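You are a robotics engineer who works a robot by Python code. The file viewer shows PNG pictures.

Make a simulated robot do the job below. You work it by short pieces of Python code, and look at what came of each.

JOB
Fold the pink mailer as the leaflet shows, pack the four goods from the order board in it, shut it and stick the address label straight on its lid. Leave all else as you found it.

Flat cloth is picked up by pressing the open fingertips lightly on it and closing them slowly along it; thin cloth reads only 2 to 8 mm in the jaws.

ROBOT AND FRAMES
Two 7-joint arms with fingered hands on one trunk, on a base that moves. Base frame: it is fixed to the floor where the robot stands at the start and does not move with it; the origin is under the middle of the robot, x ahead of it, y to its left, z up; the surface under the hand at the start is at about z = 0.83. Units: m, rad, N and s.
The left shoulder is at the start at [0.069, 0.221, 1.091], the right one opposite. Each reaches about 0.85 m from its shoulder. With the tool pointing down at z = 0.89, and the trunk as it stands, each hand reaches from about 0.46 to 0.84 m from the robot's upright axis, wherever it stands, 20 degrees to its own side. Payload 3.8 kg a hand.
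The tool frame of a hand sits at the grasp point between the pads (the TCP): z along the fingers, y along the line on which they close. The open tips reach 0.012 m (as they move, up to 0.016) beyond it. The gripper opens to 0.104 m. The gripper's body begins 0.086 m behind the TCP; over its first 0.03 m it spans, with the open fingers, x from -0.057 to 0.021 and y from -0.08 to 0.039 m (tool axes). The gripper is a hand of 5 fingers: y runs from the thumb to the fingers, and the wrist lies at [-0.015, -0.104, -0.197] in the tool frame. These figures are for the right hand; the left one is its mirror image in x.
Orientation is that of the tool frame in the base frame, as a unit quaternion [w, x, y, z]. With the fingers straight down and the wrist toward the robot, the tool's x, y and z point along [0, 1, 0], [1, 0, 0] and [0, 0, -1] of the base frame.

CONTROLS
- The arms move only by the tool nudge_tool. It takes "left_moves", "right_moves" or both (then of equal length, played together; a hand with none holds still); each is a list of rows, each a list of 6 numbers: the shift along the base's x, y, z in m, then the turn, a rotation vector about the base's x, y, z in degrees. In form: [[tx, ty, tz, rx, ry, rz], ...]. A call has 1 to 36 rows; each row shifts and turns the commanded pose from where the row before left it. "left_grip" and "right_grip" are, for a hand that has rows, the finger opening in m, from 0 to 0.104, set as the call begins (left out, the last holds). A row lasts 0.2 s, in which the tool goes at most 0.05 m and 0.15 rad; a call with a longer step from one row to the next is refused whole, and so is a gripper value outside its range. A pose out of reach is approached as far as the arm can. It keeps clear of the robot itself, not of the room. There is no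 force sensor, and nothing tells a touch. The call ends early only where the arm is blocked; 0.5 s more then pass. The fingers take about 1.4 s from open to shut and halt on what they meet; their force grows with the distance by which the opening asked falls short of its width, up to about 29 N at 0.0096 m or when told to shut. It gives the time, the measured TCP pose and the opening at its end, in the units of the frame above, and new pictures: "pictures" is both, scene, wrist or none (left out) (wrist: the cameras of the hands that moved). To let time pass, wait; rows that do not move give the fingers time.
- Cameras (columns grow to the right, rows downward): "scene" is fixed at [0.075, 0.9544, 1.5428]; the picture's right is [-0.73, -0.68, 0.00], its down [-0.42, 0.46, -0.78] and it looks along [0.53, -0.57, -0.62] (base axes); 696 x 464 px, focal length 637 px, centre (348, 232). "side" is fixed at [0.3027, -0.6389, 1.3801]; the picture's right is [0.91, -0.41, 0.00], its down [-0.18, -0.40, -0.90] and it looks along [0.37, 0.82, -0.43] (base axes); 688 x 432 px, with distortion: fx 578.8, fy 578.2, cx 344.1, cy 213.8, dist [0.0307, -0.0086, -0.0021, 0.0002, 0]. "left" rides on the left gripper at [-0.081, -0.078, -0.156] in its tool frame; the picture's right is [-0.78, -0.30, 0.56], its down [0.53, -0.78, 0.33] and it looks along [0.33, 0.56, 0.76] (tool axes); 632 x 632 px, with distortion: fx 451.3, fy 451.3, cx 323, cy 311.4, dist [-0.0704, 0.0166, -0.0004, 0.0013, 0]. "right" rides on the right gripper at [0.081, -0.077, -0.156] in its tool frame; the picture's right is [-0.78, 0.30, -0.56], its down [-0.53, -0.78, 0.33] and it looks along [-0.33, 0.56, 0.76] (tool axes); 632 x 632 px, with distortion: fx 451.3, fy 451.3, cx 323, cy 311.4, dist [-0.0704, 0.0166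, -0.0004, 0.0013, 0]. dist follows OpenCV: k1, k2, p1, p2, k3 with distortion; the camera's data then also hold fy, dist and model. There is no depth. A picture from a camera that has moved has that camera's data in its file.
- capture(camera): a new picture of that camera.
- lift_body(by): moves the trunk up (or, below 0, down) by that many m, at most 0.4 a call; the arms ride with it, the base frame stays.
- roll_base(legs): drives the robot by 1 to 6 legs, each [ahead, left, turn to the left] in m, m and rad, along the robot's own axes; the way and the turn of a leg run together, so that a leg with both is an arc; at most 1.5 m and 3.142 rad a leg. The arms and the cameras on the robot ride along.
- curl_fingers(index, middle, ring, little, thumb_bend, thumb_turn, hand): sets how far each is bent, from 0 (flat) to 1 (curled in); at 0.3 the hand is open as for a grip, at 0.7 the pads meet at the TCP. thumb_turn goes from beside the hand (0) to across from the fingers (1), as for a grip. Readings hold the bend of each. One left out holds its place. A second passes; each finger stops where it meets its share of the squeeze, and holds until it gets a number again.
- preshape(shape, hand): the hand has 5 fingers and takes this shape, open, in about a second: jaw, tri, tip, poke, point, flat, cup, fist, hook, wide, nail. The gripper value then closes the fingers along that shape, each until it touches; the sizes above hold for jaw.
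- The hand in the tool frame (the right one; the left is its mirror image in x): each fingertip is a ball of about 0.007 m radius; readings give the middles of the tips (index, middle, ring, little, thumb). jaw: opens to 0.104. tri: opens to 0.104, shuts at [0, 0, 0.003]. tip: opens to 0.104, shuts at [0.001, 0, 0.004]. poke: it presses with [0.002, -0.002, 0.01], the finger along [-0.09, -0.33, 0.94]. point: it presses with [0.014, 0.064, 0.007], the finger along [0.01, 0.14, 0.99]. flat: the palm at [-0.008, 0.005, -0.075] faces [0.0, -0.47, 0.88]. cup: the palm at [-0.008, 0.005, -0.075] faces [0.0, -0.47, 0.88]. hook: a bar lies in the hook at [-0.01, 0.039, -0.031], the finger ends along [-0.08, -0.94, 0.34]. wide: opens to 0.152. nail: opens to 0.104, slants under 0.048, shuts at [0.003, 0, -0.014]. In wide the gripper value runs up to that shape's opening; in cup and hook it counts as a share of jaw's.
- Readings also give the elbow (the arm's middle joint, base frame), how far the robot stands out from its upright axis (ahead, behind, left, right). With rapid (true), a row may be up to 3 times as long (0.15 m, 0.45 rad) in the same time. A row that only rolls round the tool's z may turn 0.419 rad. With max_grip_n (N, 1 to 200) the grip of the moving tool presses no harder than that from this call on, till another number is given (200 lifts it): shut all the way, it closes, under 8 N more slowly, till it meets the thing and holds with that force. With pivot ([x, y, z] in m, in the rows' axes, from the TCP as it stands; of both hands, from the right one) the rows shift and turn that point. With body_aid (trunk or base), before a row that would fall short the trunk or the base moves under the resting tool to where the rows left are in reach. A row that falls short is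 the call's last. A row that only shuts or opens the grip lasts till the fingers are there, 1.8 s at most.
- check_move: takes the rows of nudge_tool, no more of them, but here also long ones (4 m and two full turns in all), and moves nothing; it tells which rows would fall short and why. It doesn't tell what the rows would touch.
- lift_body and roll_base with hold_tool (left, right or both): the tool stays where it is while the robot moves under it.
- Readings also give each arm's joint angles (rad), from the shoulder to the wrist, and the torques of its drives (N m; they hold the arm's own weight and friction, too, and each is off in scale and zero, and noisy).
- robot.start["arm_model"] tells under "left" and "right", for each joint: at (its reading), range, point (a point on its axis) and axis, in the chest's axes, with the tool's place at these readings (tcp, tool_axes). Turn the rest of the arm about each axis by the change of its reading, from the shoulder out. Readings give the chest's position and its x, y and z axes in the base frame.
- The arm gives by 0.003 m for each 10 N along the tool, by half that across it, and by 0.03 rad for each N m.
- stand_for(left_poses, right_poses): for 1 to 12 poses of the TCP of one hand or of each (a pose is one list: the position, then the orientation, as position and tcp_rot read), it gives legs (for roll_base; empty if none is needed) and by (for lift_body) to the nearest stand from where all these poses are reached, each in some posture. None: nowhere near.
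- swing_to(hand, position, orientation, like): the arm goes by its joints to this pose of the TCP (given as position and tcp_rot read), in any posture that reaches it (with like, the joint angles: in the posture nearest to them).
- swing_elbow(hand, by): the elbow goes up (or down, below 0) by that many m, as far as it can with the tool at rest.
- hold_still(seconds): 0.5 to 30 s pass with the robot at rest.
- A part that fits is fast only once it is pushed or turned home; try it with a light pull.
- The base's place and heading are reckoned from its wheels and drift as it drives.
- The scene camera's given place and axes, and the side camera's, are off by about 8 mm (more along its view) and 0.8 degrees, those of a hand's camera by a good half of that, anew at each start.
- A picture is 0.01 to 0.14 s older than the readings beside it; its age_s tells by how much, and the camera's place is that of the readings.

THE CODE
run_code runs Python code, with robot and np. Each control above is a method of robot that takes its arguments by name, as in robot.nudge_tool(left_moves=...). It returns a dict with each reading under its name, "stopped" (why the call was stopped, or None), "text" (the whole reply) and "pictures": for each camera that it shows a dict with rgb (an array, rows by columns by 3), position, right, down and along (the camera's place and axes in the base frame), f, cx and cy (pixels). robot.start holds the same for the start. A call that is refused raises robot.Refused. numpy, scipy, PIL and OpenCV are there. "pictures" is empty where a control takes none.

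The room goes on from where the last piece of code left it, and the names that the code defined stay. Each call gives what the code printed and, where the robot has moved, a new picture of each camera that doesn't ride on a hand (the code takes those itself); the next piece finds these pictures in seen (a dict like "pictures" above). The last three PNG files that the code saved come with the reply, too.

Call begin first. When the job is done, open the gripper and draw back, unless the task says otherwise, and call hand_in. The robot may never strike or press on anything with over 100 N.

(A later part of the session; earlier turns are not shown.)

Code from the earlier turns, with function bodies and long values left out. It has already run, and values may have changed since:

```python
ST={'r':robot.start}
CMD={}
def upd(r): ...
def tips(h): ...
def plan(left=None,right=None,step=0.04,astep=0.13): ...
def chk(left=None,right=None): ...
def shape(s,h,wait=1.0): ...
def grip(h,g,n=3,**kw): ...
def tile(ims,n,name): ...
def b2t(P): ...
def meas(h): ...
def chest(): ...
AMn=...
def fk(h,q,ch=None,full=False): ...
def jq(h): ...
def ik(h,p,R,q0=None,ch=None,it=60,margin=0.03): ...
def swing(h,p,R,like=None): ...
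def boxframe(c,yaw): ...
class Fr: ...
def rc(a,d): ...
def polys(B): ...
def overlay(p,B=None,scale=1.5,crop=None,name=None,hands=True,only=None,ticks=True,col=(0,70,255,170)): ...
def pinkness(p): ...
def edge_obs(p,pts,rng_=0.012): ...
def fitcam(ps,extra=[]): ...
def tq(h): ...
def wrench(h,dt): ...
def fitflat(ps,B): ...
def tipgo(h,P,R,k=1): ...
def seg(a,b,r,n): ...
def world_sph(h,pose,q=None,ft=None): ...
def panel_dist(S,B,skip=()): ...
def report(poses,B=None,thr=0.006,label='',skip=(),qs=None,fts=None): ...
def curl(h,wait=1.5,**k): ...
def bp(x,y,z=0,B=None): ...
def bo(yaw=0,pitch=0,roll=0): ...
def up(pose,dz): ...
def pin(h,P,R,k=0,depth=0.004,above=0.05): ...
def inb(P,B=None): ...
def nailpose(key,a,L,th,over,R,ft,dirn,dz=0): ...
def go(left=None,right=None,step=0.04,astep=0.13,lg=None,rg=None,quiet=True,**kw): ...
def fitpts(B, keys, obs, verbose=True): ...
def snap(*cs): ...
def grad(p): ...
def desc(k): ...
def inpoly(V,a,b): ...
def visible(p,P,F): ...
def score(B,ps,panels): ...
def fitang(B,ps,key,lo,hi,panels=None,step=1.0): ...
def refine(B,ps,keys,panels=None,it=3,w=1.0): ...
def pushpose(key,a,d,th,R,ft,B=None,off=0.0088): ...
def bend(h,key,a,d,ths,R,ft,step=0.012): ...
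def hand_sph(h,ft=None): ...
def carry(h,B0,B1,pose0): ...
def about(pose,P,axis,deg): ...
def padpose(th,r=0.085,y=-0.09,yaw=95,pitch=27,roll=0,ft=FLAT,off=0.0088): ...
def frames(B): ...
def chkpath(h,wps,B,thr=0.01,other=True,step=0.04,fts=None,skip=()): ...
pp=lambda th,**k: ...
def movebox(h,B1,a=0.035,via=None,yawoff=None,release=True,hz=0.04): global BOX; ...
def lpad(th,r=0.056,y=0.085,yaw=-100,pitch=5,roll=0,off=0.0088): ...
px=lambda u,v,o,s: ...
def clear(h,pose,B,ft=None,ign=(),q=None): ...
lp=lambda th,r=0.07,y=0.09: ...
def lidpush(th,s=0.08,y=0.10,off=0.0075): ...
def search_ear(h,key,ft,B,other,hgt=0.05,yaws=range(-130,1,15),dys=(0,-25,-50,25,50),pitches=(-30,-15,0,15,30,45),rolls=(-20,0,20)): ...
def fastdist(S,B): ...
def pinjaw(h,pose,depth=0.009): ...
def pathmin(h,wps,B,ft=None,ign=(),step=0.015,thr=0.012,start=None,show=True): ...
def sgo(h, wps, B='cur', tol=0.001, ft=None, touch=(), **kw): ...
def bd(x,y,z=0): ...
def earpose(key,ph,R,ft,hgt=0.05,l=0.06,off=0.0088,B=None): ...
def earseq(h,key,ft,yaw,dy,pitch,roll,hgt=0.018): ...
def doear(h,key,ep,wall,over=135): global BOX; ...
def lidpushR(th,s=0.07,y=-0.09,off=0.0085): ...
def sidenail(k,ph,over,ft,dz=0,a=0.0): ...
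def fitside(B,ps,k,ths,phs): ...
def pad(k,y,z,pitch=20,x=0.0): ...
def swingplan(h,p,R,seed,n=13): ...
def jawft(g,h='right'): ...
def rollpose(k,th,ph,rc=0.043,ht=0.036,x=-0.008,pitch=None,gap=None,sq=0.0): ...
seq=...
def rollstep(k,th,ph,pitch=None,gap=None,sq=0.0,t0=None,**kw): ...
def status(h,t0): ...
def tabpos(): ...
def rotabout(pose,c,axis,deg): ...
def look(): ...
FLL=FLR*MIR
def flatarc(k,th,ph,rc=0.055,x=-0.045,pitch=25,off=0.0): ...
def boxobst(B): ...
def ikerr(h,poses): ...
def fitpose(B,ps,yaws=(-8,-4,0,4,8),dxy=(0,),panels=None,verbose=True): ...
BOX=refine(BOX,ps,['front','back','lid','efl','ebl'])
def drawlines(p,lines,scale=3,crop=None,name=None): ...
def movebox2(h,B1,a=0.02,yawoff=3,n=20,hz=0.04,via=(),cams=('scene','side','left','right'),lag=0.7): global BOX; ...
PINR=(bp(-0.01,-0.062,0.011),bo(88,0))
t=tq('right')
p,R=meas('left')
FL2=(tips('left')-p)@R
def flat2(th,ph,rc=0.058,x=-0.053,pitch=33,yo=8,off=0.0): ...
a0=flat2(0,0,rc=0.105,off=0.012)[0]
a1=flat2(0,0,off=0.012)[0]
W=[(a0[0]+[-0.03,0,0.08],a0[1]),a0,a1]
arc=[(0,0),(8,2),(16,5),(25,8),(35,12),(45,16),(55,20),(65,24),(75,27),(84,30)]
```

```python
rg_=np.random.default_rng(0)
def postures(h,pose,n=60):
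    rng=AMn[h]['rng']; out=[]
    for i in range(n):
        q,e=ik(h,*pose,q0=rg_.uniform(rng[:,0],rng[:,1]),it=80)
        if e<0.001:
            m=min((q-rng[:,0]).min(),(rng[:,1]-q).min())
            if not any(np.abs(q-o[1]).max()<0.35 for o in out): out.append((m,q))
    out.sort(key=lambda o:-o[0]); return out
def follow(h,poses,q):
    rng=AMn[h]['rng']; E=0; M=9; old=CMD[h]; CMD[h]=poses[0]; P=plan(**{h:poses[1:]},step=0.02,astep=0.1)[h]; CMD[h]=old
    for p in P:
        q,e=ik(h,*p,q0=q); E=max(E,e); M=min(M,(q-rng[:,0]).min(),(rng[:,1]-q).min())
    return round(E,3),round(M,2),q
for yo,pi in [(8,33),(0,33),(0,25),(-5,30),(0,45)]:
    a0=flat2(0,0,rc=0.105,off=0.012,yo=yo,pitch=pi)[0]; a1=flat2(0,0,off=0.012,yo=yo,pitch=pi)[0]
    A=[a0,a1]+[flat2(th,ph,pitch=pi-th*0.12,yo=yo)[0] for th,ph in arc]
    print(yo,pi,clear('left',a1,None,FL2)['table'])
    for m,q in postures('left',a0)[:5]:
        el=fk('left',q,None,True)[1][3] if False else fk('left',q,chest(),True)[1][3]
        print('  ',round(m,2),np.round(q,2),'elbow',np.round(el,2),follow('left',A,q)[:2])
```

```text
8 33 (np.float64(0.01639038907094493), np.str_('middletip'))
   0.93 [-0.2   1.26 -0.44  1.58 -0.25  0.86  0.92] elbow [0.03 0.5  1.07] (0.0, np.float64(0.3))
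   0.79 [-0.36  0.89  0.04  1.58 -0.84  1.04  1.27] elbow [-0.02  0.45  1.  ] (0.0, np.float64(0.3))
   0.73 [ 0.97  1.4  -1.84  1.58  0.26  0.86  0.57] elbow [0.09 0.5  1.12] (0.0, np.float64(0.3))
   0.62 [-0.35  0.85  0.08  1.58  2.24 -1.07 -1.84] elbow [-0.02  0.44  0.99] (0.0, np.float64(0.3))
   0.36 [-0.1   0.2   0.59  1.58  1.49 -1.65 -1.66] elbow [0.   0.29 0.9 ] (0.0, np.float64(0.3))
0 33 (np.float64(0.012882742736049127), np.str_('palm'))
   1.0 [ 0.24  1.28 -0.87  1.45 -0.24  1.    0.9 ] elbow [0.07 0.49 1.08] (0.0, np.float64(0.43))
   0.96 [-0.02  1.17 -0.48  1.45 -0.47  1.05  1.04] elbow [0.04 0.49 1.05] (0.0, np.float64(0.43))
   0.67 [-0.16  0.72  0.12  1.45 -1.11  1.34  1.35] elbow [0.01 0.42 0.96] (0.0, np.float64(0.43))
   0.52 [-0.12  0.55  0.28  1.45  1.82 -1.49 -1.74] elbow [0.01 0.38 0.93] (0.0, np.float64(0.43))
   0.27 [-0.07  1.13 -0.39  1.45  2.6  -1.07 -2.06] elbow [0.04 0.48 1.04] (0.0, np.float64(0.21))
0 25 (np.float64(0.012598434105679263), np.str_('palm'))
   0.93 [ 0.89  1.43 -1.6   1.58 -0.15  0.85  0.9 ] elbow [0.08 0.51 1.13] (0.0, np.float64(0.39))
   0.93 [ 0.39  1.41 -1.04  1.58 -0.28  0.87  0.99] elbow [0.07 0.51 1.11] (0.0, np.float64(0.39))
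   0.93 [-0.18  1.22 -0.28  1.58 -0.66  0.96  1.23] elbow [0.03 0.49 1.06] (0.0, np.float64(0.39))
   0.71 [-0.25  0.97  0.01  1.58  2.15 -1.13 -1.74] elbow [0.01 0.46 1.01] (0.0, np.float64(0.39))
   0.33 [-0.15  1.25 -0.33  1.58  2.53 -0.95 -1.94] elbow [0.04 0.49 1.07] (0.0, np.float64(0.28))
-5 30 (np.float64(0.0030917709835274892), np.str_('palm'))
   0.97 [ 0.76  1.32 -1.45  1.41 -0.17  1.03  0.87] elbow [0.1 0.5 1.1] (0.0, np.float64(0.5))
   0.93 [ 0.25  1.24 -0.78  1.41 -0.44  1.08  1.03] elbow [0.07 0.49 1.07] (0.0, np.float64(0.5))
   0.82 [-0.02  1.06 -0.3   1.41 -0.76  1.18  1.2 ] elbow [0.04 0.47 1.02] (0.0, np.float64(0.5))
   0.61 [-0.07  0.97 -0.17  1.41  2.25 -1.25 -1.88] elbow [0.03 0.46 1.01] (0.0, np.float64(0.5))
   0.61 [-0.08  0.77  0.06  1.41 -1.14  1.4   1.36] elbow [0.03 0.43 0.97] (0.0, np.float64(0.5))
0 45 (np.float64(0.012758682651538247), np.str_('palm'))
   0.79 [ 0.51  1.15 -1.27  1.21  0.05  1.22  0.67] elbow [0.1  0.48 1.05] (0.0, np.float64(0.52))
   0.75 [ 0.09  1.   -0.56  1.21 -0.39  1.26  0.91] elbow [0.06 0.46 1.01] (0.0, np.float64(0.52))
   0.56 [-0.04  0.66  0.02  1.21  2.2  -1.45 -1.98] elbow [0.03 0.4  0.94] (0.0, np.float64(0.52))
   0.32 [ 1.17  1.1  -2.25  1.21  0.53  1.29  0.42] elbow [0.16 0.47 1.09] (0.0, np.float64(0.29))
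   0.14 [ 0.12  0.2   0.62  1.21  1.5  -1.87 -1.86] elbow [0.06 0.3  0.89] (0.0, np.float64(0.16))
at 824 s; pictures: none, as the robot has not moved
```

```python
print(b2t(np.array(ST['r']['left_elbow'])))
r=upd(robot.swing_elbow(hand='left',by=-0.2)); print(r['stopped'],jq('left'),b2t(np.array(r['left_elbow']))); 
yo,pi=2,33
a0=flat2(0,0,rc=0.105,off=0.012,yo=yo,pitch=pi)[0]; a1=flat2(0,0,off=0.012,yo=yo,pitch=pi)[0]
W=[(a0[0]+[-0.01,0,0.08],a0[1]),a0,a1]; A=[flat2(th,ph,pitch=pi-th*0.12,yo=yo)[0] for th,ph in arc]
pathmin('left',W,BOX,FL2,thr=0.02); print(chk(left=W+A))
```

```text
[0.0188 0.5108 1.2248]
None [ 2.815  1.897 -2.515  2.011  2.145 -1.199 -0.93 ] [0.0228 0.5011 1.0965]
left 25 steps; {'IK': '-75  @22', 'il': '7 middle @24', 'table': '16 middletip @24'}
left hand would fall short: row 1, 2, 3, 4, 5, 6, 7, 8 (row 1: joint 3, 5 at its end (1 is at the shoulder); short by 0.027 m and 0.035 rad; another posture of the arm reaches the last pose; with body_aid the robot looks for a place from which the rows are in reach)
left fingertips at the last pose, as now bent (base frame): [[0.464, 0.029, 0.979], [0.489, 0.035, 0.977], [0.421, 0.139, 0.972], [0.43, 0.149, 0.976], [0.414, 0.046, 0.984]]
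at 827 s; pictures: scene, side
```

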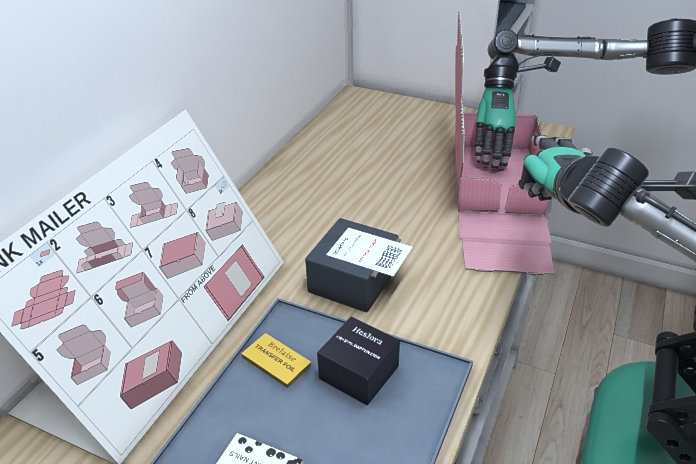

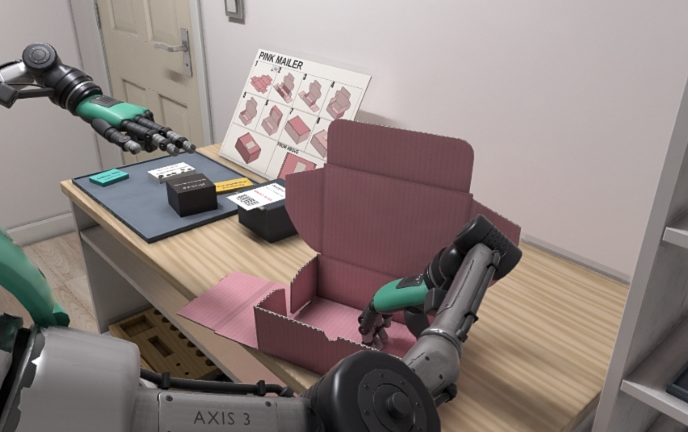

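```python
tgt=(a0[0]+[-0.01,0,0.17],a0[1])
for seed in ([-0.1,0.8,0.1,1.6,2.0,-1.2,-1.8],[0.1,0.5,0.4,1.8,1.6,-1.4,-1.6]):
    m,q0,q1,e0,e1=swingplan('left',*tgt,np.array(seed)); print(m,np.round(q1,2),e1)
    print(np.round([fk('left',jq('left')+(q1-jq('left'))*s)[0] for s in np.linspace(0,1,7)],3))
```

```text
(0.117, 'front', np.float64(0.67)) [-0.51  0.9   0.54  1.95  2.2  -1.26 -1.41] 1.5005680010098365e-05
[[0.397 0.3   1.029]
 [0.391 0.329 1.026]
 [0.399 0.296 1.018]
 [0.401 0.233 0.999]
 [0.393 0.191 0.98 ]
 [0.382 0.21  0.954]
 [0.343 0.303 0.91 ]]
(0.125, 'table', np.float64(1.0)) [-0.17  0.5   0.6   1.95  1.83 -1.64 -1.23] 1.0297502441813025e-05
[[0.397 0.3   1.029]
 [0.397 0.329 1.043]
 [0.413 0.28  1.05 ]
 [0.417 0.201 1.043]
 [0.412 0.158 1.034]
 [0.405 0.193 0.998]
 [0.343 0.303 0.91 ]]
at 827 s; pictures: none, as the robot has not moved
```

```python
swing('left',*tgt,like=[-0.17,0.5,0.6,1.95,1.83,-1.64,-1.23])
W=[a0,a1]
pathmin('left',W,BOX,FL2,thr=0.02); t=chk(left=W+A); print(t)
if 'every row' in t:
    sgo('left',[a0],ft=FL2,step=0.02)
    ps=snap('scene','side','left','right')
    BOX=fitpose(BOX,ps,yaws=(0,))
    tile([overlay(p,BOX,1.0) for p in ps],2,'a.png')
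```

```text
swing None [0.3434 0.3038 0.9102] [-0.18   0.506  0.597  1.943  1.834 -1.63  -1.234]
left 16 steps; {'il': '7 middle @15', 'table': '16 middletip @15'}
every row is in reach
left fingertips at the last pose, as now bent (base frame): [[0.465, 0.03, 0.978], [0.491, 0.036, 0.976], [0.423, 0.141, 0.971], [0.432, 0.15, 0.975], [0.416, 0.047, 0.983]]
pose 0.5436 -0.0500 18.97 [np.float64(89.4)]
at 836 s; pictures: scene, side, a.png
```

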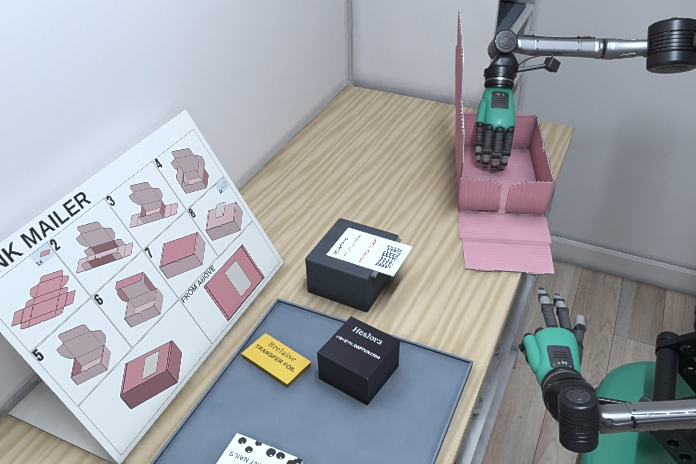

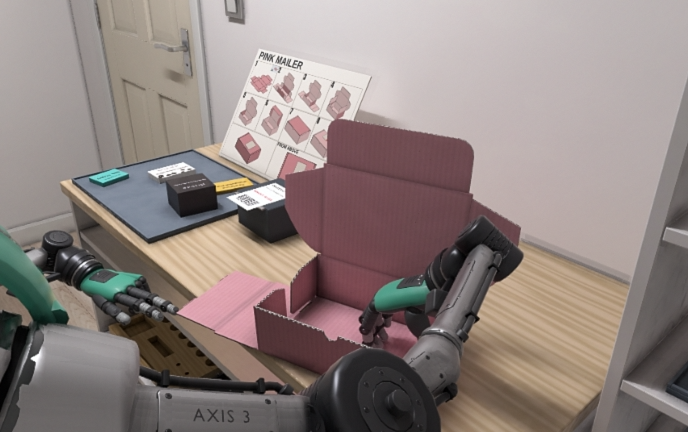

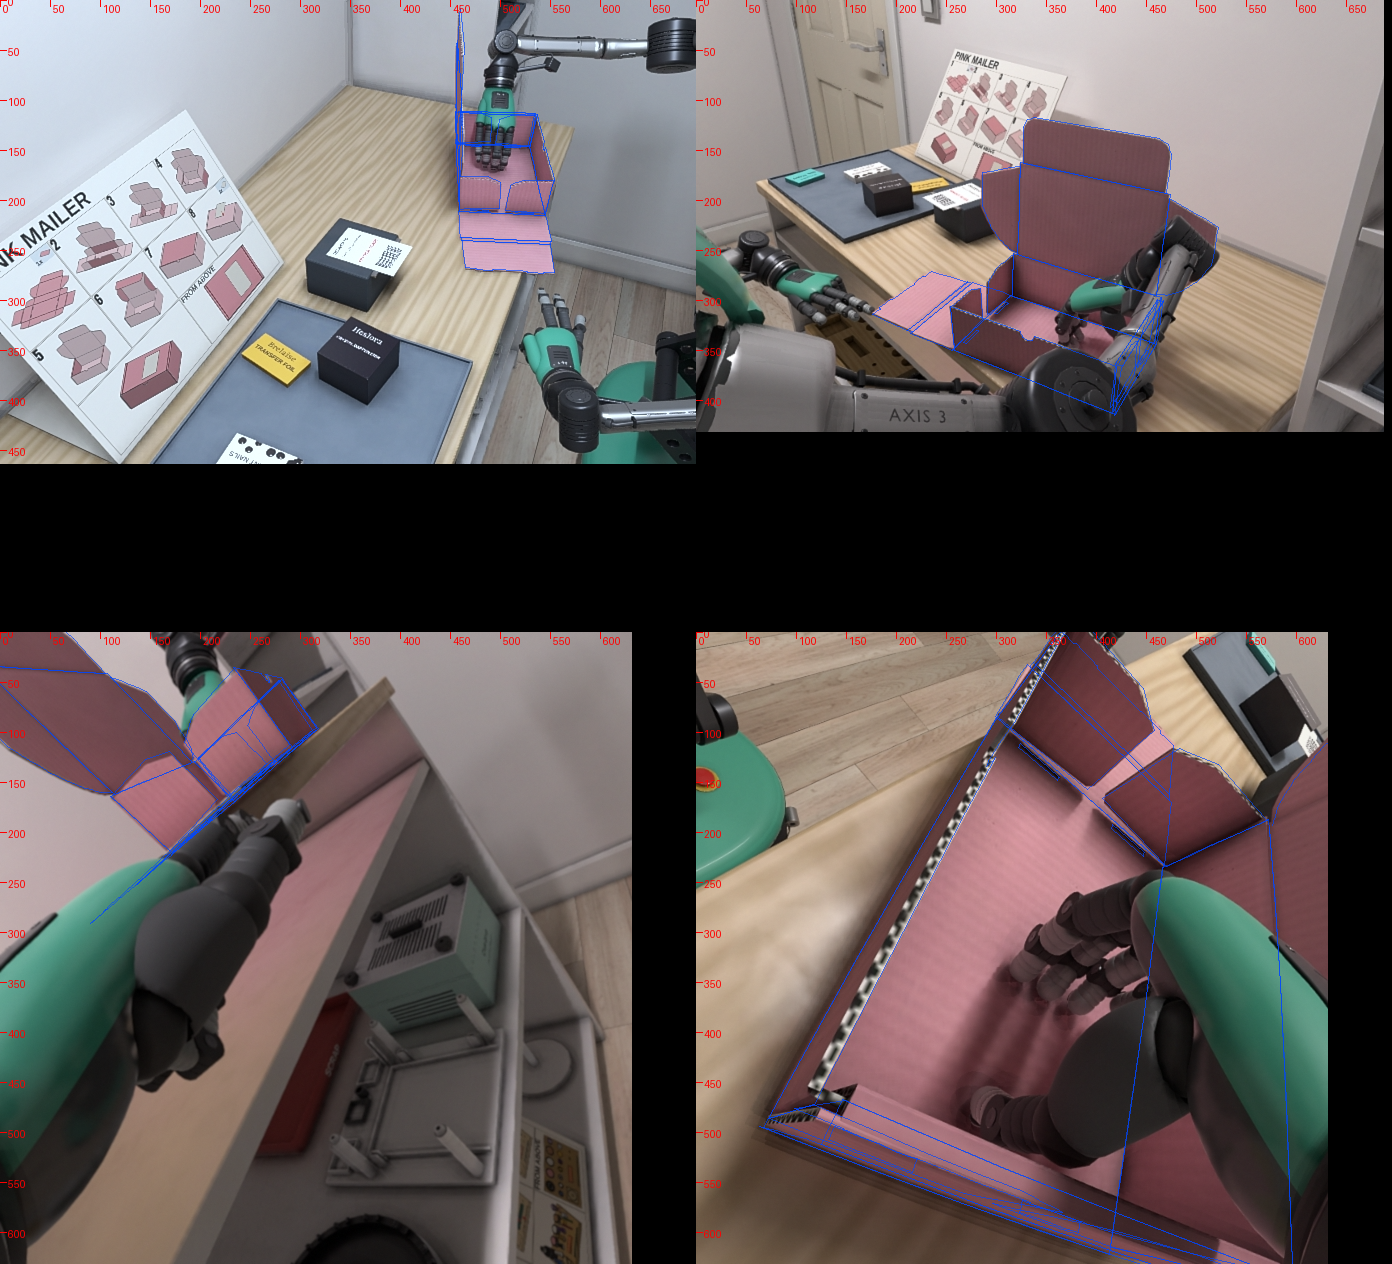

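```python
a1=flat2(0,0,off=0.012,yo=yo,pitch=pi)[0]; A=[flat2(th,ph,pitch=pi-th*0.12,yo=yo)[0] for th,ph in arc]
go(left=[a1],step=0.012); t0=tq('left')
for i in (3,5,7):
    go(left=A[{3:0,5:4,7:6}[i]:i+1],step=0.008); print(arc[i],np.round(wrench('left',tq('left')-t0),1))
ps=snap('scene','side','left','right')
B=fitside(BOX,ps,'l',np.arange(50,90,4),np.arange(0,50,5))
tile([overlay(p,B,1.0) for p in ps],2,'a.png')
```

```text
(25, 8) [ 0.5  0.5 -0.2]
(45, 16) [-2.5  1.2  0.8]
(65, 24) [-6.5  4.3  1.3]
side l theta 67.3 phi 20.0 score 9.01 [(8.85, 70, 15), (8.7, 66, 25), (8.24, 70, 10), (8.21, 66, 20)]
at 844 s; pictures: scene, side, a.png
```

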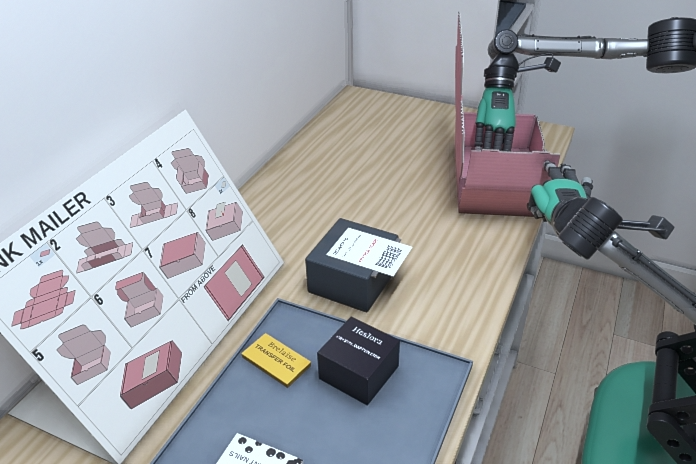

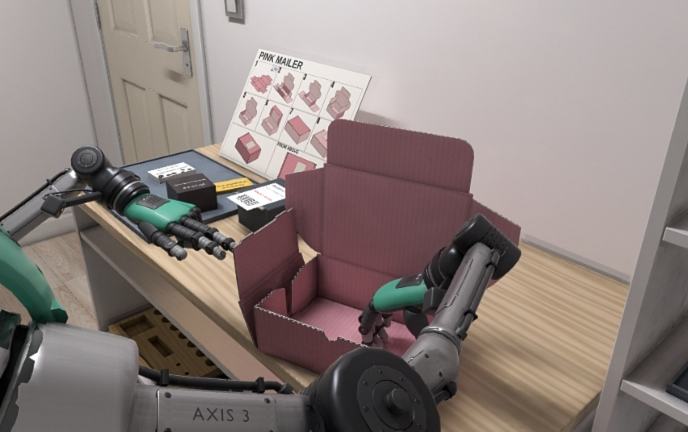

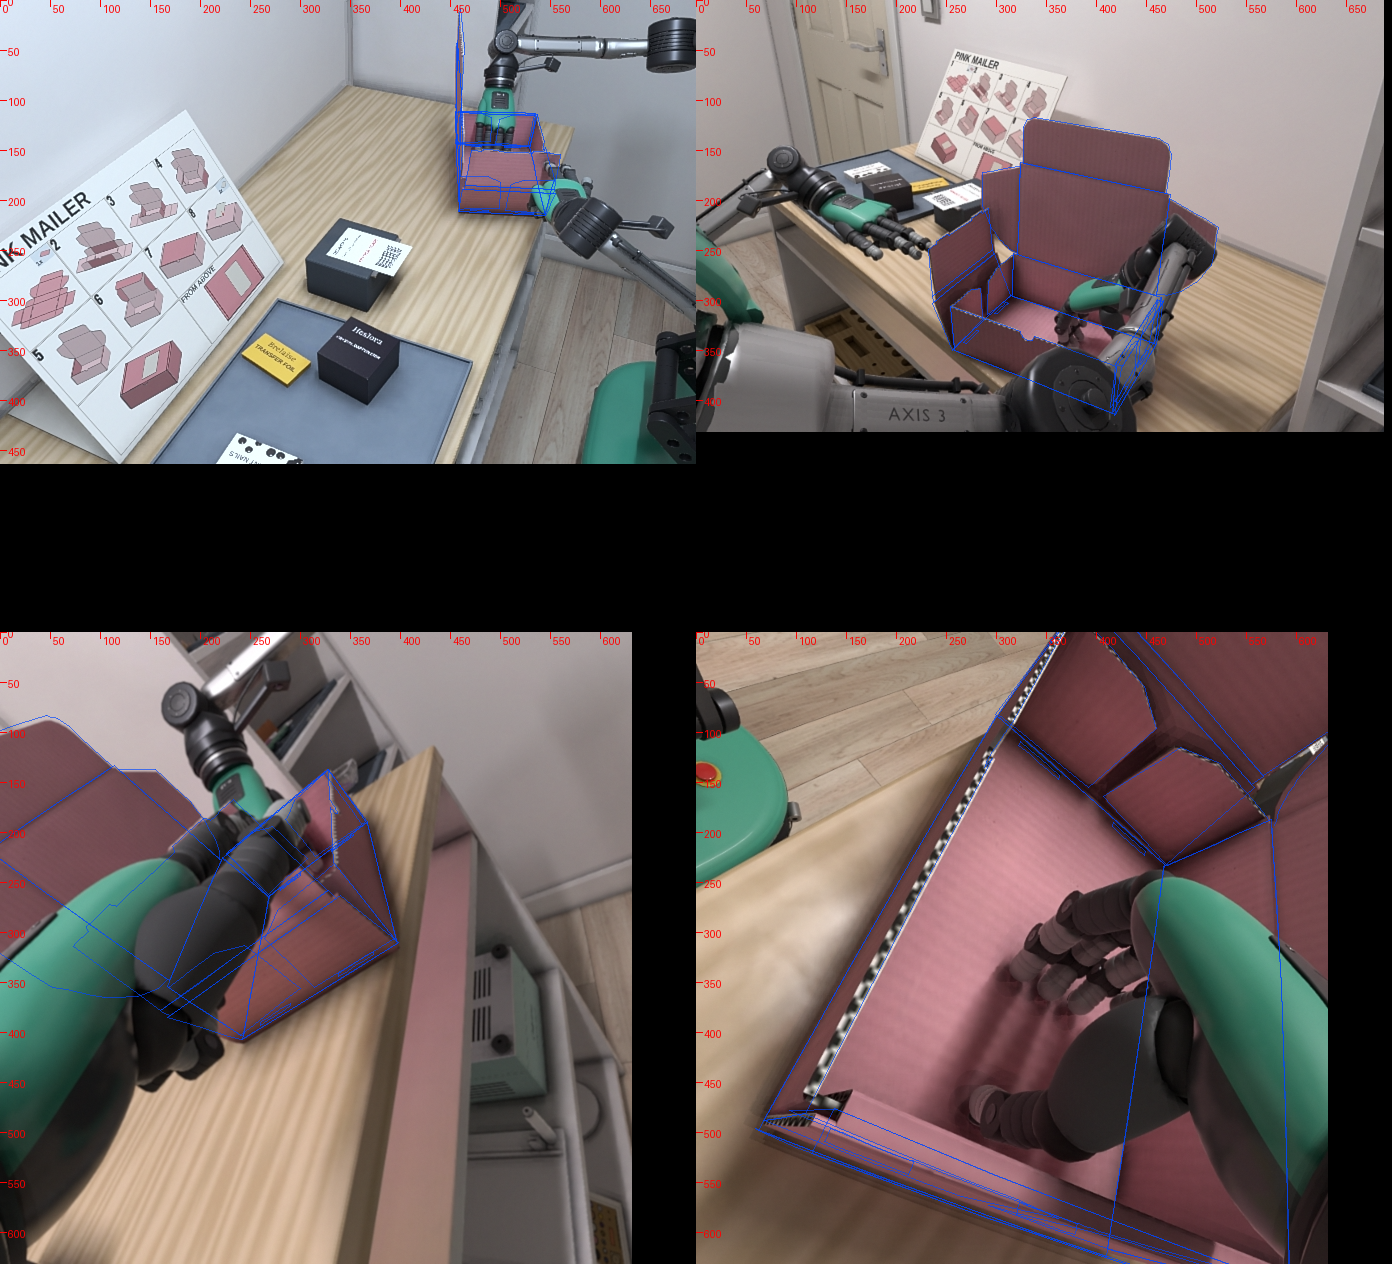

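```python
go(left=A[8:]+[flat2(88,33,pitch=22,yo=yo)[0]],step=0.008); print(np.round(wrench('left',tq('left')-t0),1))
back=[flat2(th,ph,pitch=23,yo=yo)[0] for th,ph in[(75,27),(60,22),(45,16)]]
go(left=back+[(back[-1][0]+bd(0,0.03,0.0),back[-1][1])],step=0.015)
ps=snap('scene','side','left','right')
BOX=fitside(BOX,ps,'l',np.arange(36,64,4),np.arange(0,40,5)); BOX=fitpose(BOX,ps,yaws=(0,))
tile([overlay(p,BOX,1.0) for p in ps],2,'a.png')
P0,g,_,B=rollpose('l',BOX['sl'],BOX['pl']*2,pitch=58,gap=.076); pre=(P0[0]+bd(0,0.035,0.0),P0[1])
print(inb(CMD['left'][0]),inb(pre[0]))
Wr=[rollpose('l',th,ph,pitch=pi_,gap=g_)[0] for th,ph,pi_,g_ in seq]
print(chk(left=[pre]+Wr))
```

```text
[-9.1 10.4  0.7]
side l theta 53.3 phi 8.3 score 10.55 [(9.83, 56, 5), (9.82, 52, 15), (9.79, 52, 10), (9.71, 56, 0)]
pose 0.5430 -0.0491 18.93 [np.float64(76.0)]
[-0.0673  0.3395  0.0484] [-0.008   0.2665  0.0668]
every row is in reach
left fingertips at the last pose, as now bent (base frame): [[0.573, -0.019, 0.894], [0.596, -0.014, 0.888], [0.54, 0.086, 0.938], [0.551, 0.093, 0.943], [0.528, -0.006, 0.919]]
at 849 s; pictures: scene, side, a.png
```

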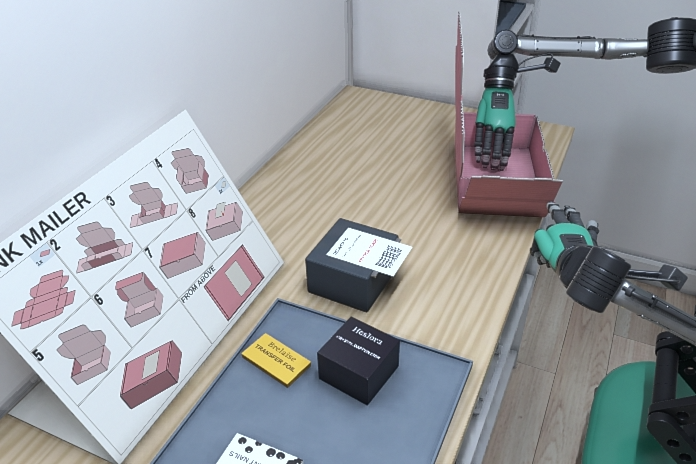

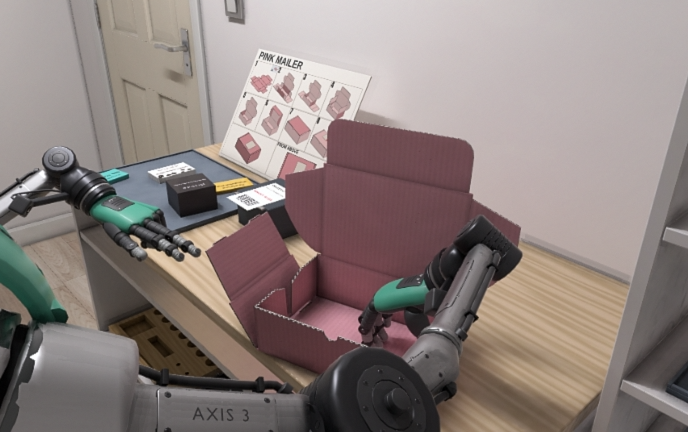

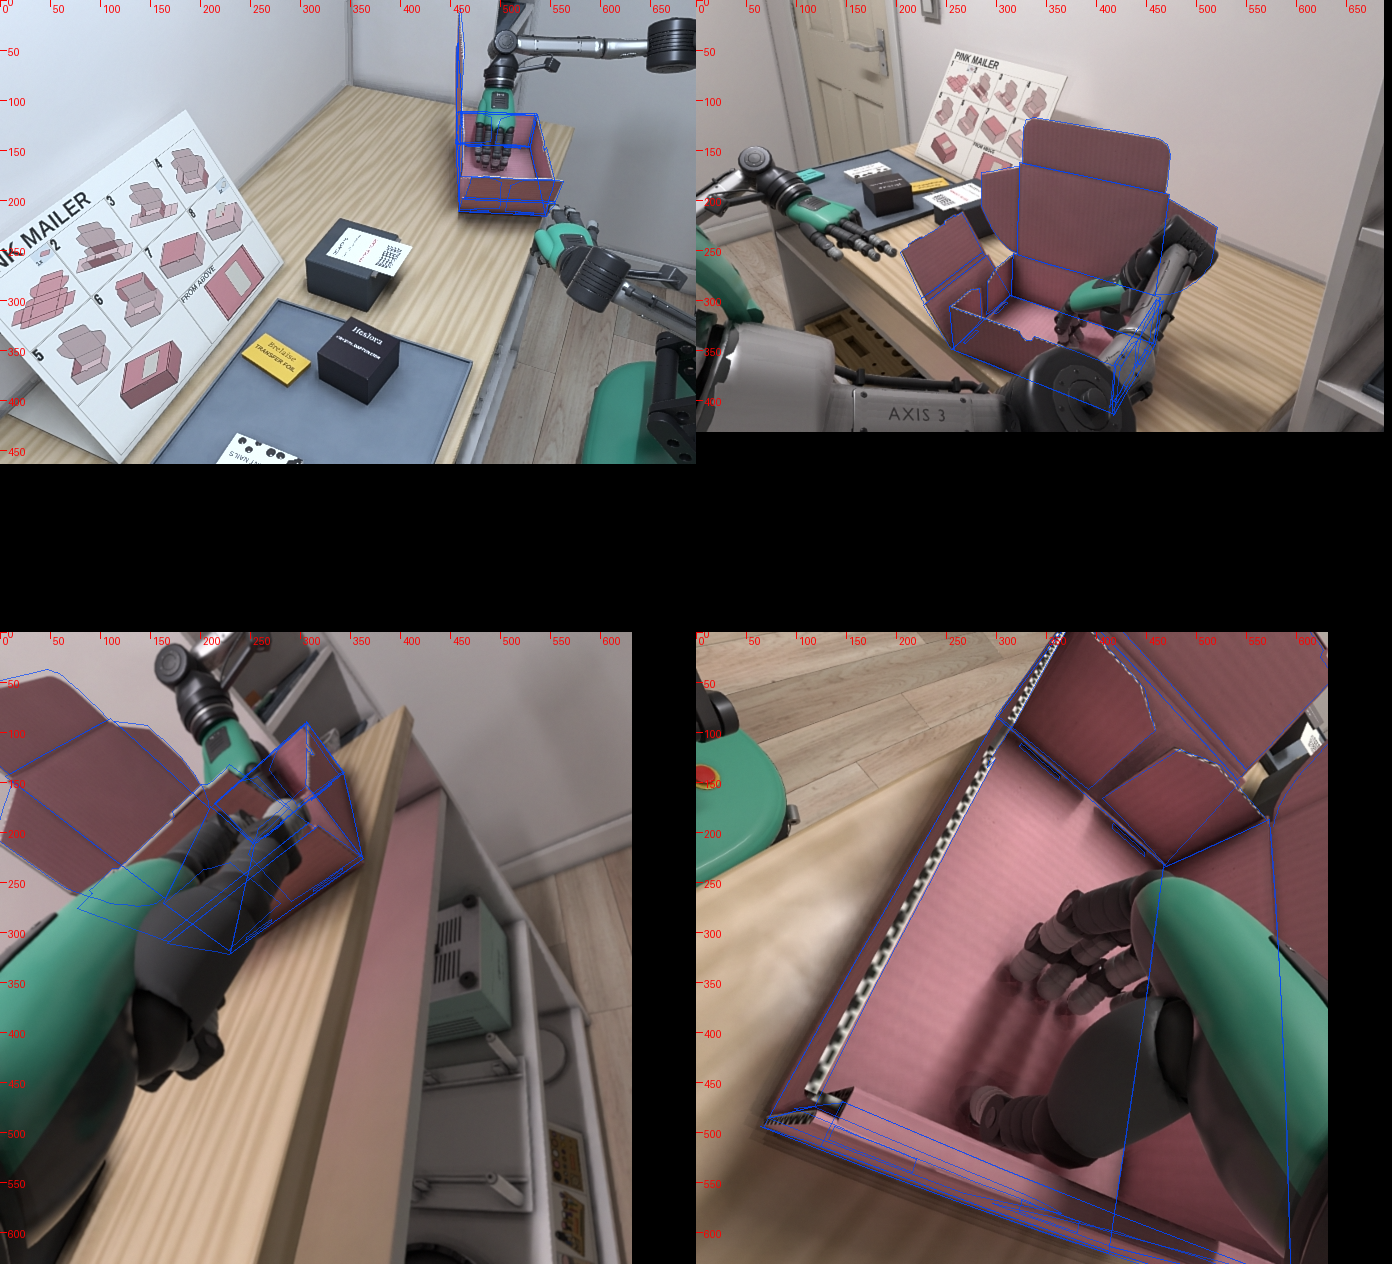

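```python
shape('jaw','left',0.5); grip('left',0.076,4)
ft=jawft(0.076,'left')
sgo('left',[pre,P0],ft=ft,touch=('il',),step=0.02)
t0=tq('left')
for th,ph in [(62,16),(72,24),(82,30)]:
    go(left=[rollpose('l',th,ph,pitch=58,gap=.076)[0]],step=0.008)
status('left',t0)
rollstep('l',88,36,pitch=58,gap=0.076,t0=t0); rollstep('l',88,50,pitch=58,gap=0.076,t0=t0)
for ph in (65,78,90): B=rollstep('l',88,ph,t0=t0)
ps=snap('scene','side','left','right')
B=fitside(BOX,ps,'l',np.arange(76,97,4),np.arange(60,120,5))
tile([overlay(p,B,1.0) for p in ps],2,'a.png')
```

```text
gap 0.0774 F [-5.2  5.8 -0.7] tips [-0.0114  0.1258  0.1284] [0.0055 0.126  0.127 ] [-0.0057  0.1752  0.0508]
88 36 gap 0.0760/0.0757 F [-4.3  7.7 -0.6] tips [0.0053 0.108  0.1269] [-0.0057  0.1571  0.051 ]
88 50 gap 0.0760/0.0775 F [-6.1  8.8  0.5] tips [0.0044 0.0983 0.1218] [-0.0075  0.1484  0.0445]
88 65 gap 0.0742/0.0779 F [-6.2  8.6  1. ] tips [0.0044 0.0888 0.1123] [-0.0076  0.1375  0.033 ]
88 78 gap 0.0701/0.0624 F [-9.3 12.3  1. ] tips [0.0039 0.088  0.1003] [-0.0068  0.1353  0.0397]
88 90 gap 0.0655/0.0655 F [-7.5  6.8  1.5] tips [0.0046 0.0816 0.095 ] [-0.0072  0.1362  0.0377]
side l theta 89.3 phi 80.0 score 10.29 [(9.13, 92, 75), (8.87, 88, 80), (8.45, 96, 70), (7.46, 88, 75)]
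at 865 s; pictures: scene, side, a.png
```

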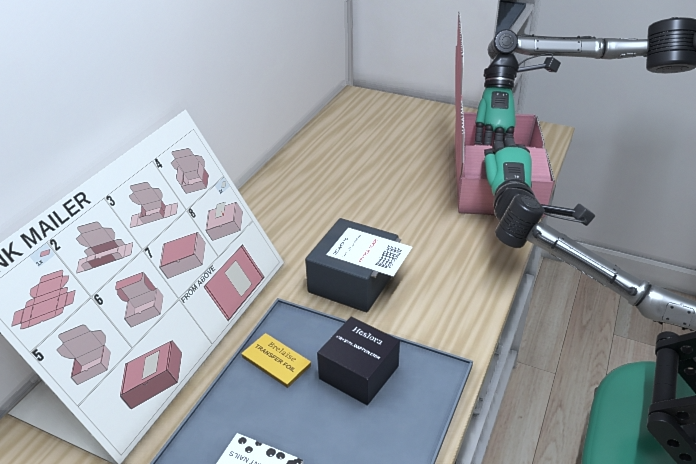

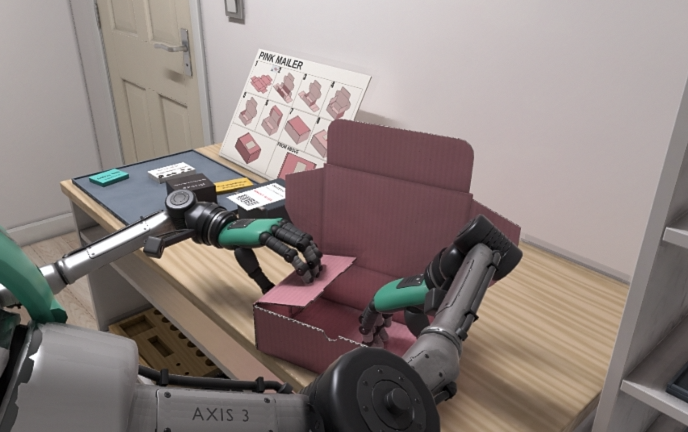

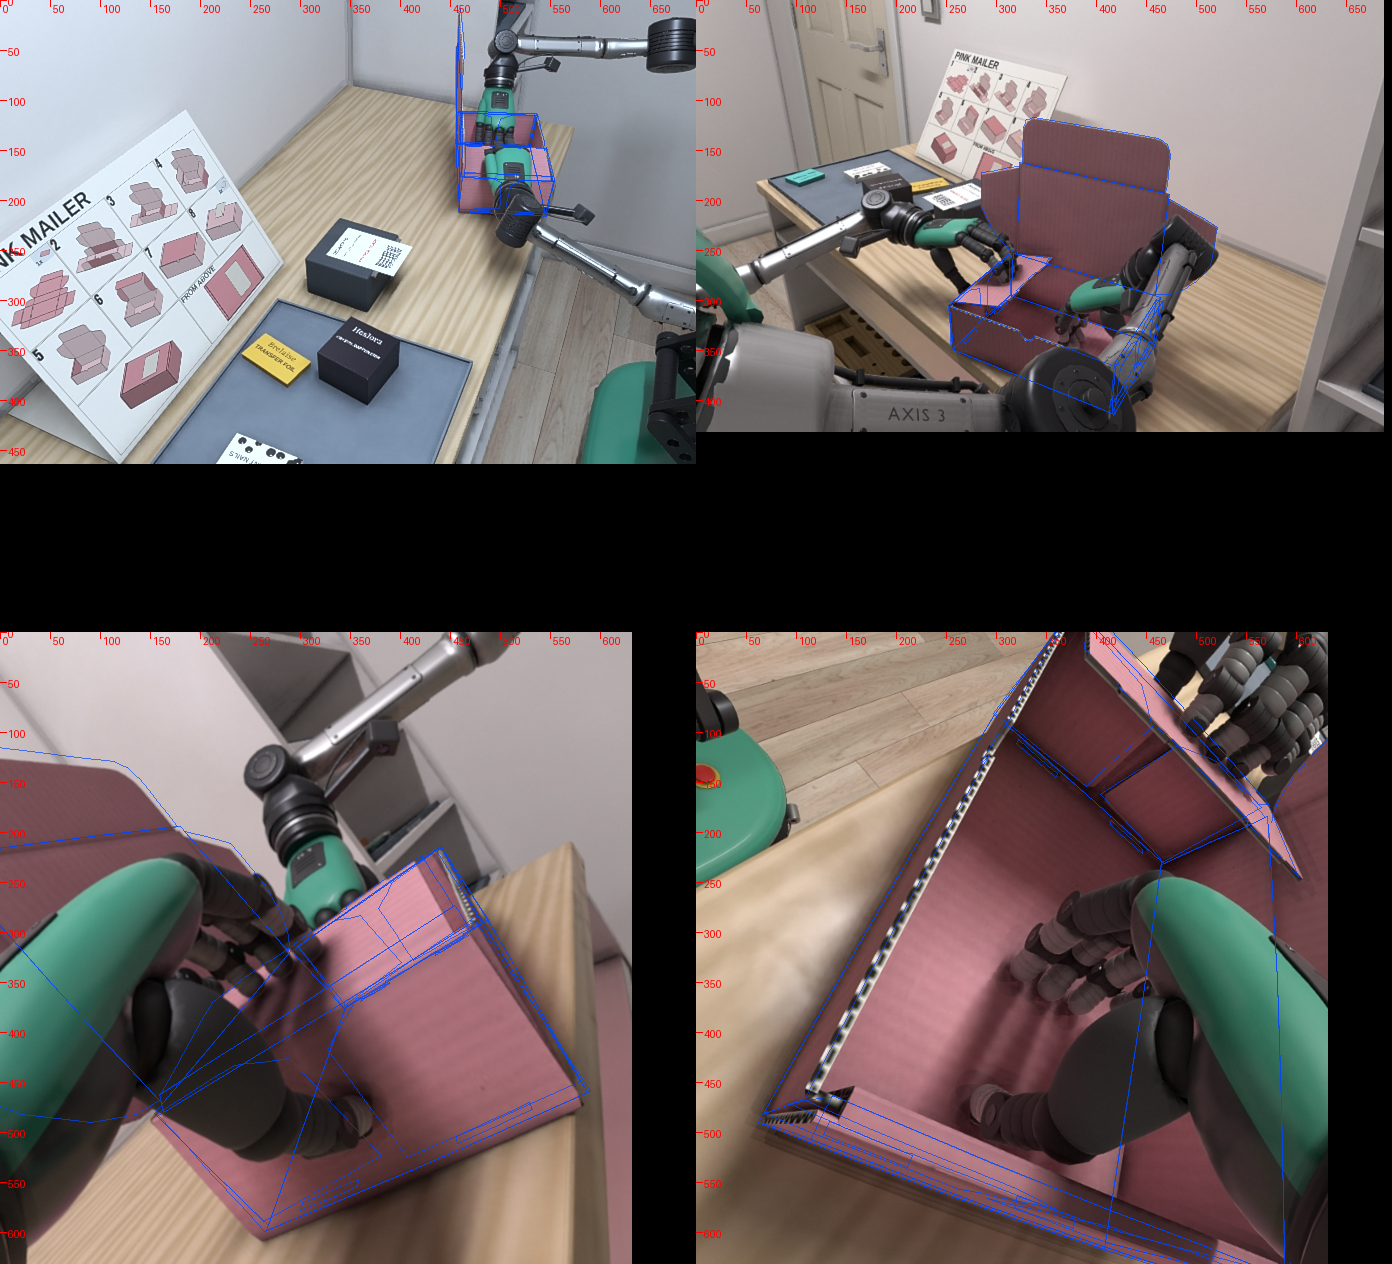

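```python
for ph in (100,110,120,130,140,150,160,168): B=rollstep('l',88.5,ph,t0=t0)
ps=snap('right','left')
overlay(ps[0],None,3,crop=(280,0,630,300),name='b.png')
```

```text
88.5 100 gap 0.0611/0.0598 F [-7.8  7.3  1.2] tips [0.0056 0.0774 0.0858] [-0.0055  0.1347  0.0381]
88.5 110 gap 0.0561/0.0539 F [-8.7  5.5  1.7] tips [0.0054 0.0783 0.0774] [-0.0065  0.1346  0.0379]
88.5 120 gap 0.0507/0.0482 F [-9.6  7.3  2.3] tips [0.0037 0.0797 0.0692] [-0.007   0.1352  0.0385]
88.5 130 gap 0.0449/0.0437 F [-8.9  7.2  1.5] tips [0.0045 0.0806 0.0615] [-0.0055  0.1334  0.0382]
88.5 140 gap 0.0387/0.0392 F [-10.1   6.1   1.2] tips [0.0048 0.0853 0.0551] [-0.0054  0.1359  0.0383]
88.5 150 gap 0.0321/0.0361 F [-9.4  4.7  2.1] tips [0.0043 0.0879 0.0511] [-0.0071  0.1345  0.0403]
88.5 160 gap 0.0253/0.0309 F [-11.1   7.8   1.9] tips [0.0055 0.0943 0.0443] [-0.0058  0.135   0.0388]
88.5 168 gap 0.0196/0.0224 F [-13.   11.1   2.7] tips [0.0049 0.1023 0.0408] [-0.0066  0.1344  0.0394]
at 872 s; pictures: scene, side, b.png
```

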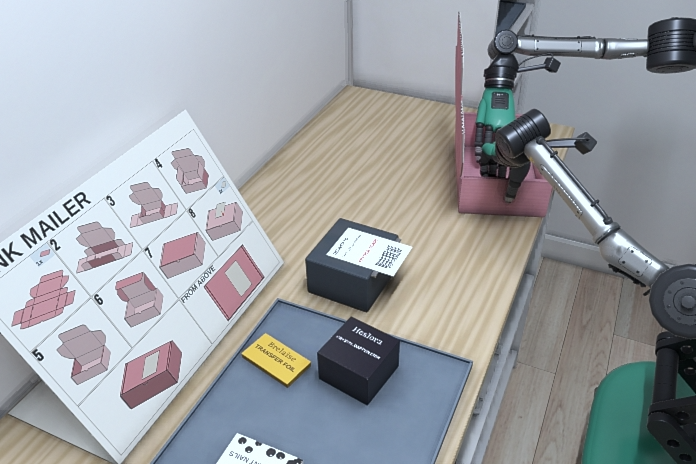

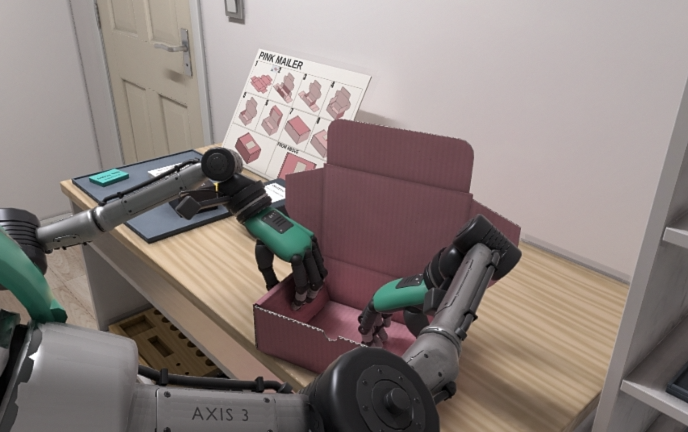

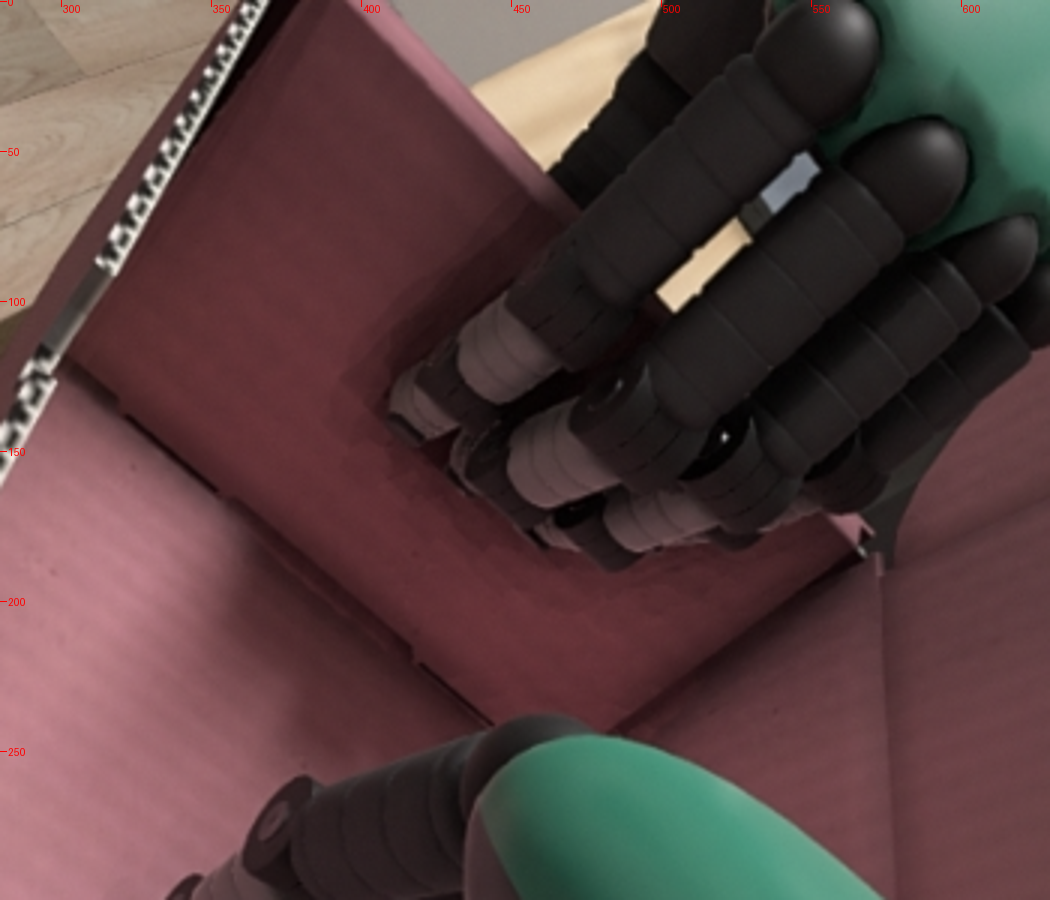

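```python
ax=bd(1,0,0); ims=[]
def look(): ims.append(overlay(snap('right')[0],None,3.5,crop=(300,70,500,250)))
p,R=CMD['left']; print(inb(p))
go(left=[(bp(-0.008,0.122,0.0435),bo(-90,5))],lg=0.011,step=0.0015); grip('left',0.0,3); status('left',t0); look()
for i in range(2):
    p1=rotabout(CMD['left'],bp(0,0.1255,0),ax,-4); p1=(p1[0]+bd(0,0.001,0.001),p1[1])
    go(left=[p1],astep=0.03,step=0.002); status('left',t0); look()
tile(ims,2,'b.png')
```

```text
[-0.008   0.1182  0.0413]
gap 0.0138 F [-7.7  2.2 -1.8] tips [-0.0148  0.105   0.041 ] [0.0048 0.1054 0.0419] [-0.0061  0.134   0.0409]
gap 0.0137 F [-9.3 -3.2 -3.7] tips [-0.0114  0.1067  0.0433] [0.0038 0.1055 0.043 ] [-0.0082  0.1341  0.0413]
gap 0.0126 F [-5.5 -5.3 -5.3] tips [-0.015   0.1108  0.0431] [0.0041 0.1107 0.0427] [-0.0079  0.1355  0.0396]
at 876 s; pictures: scene, side, b.png
```

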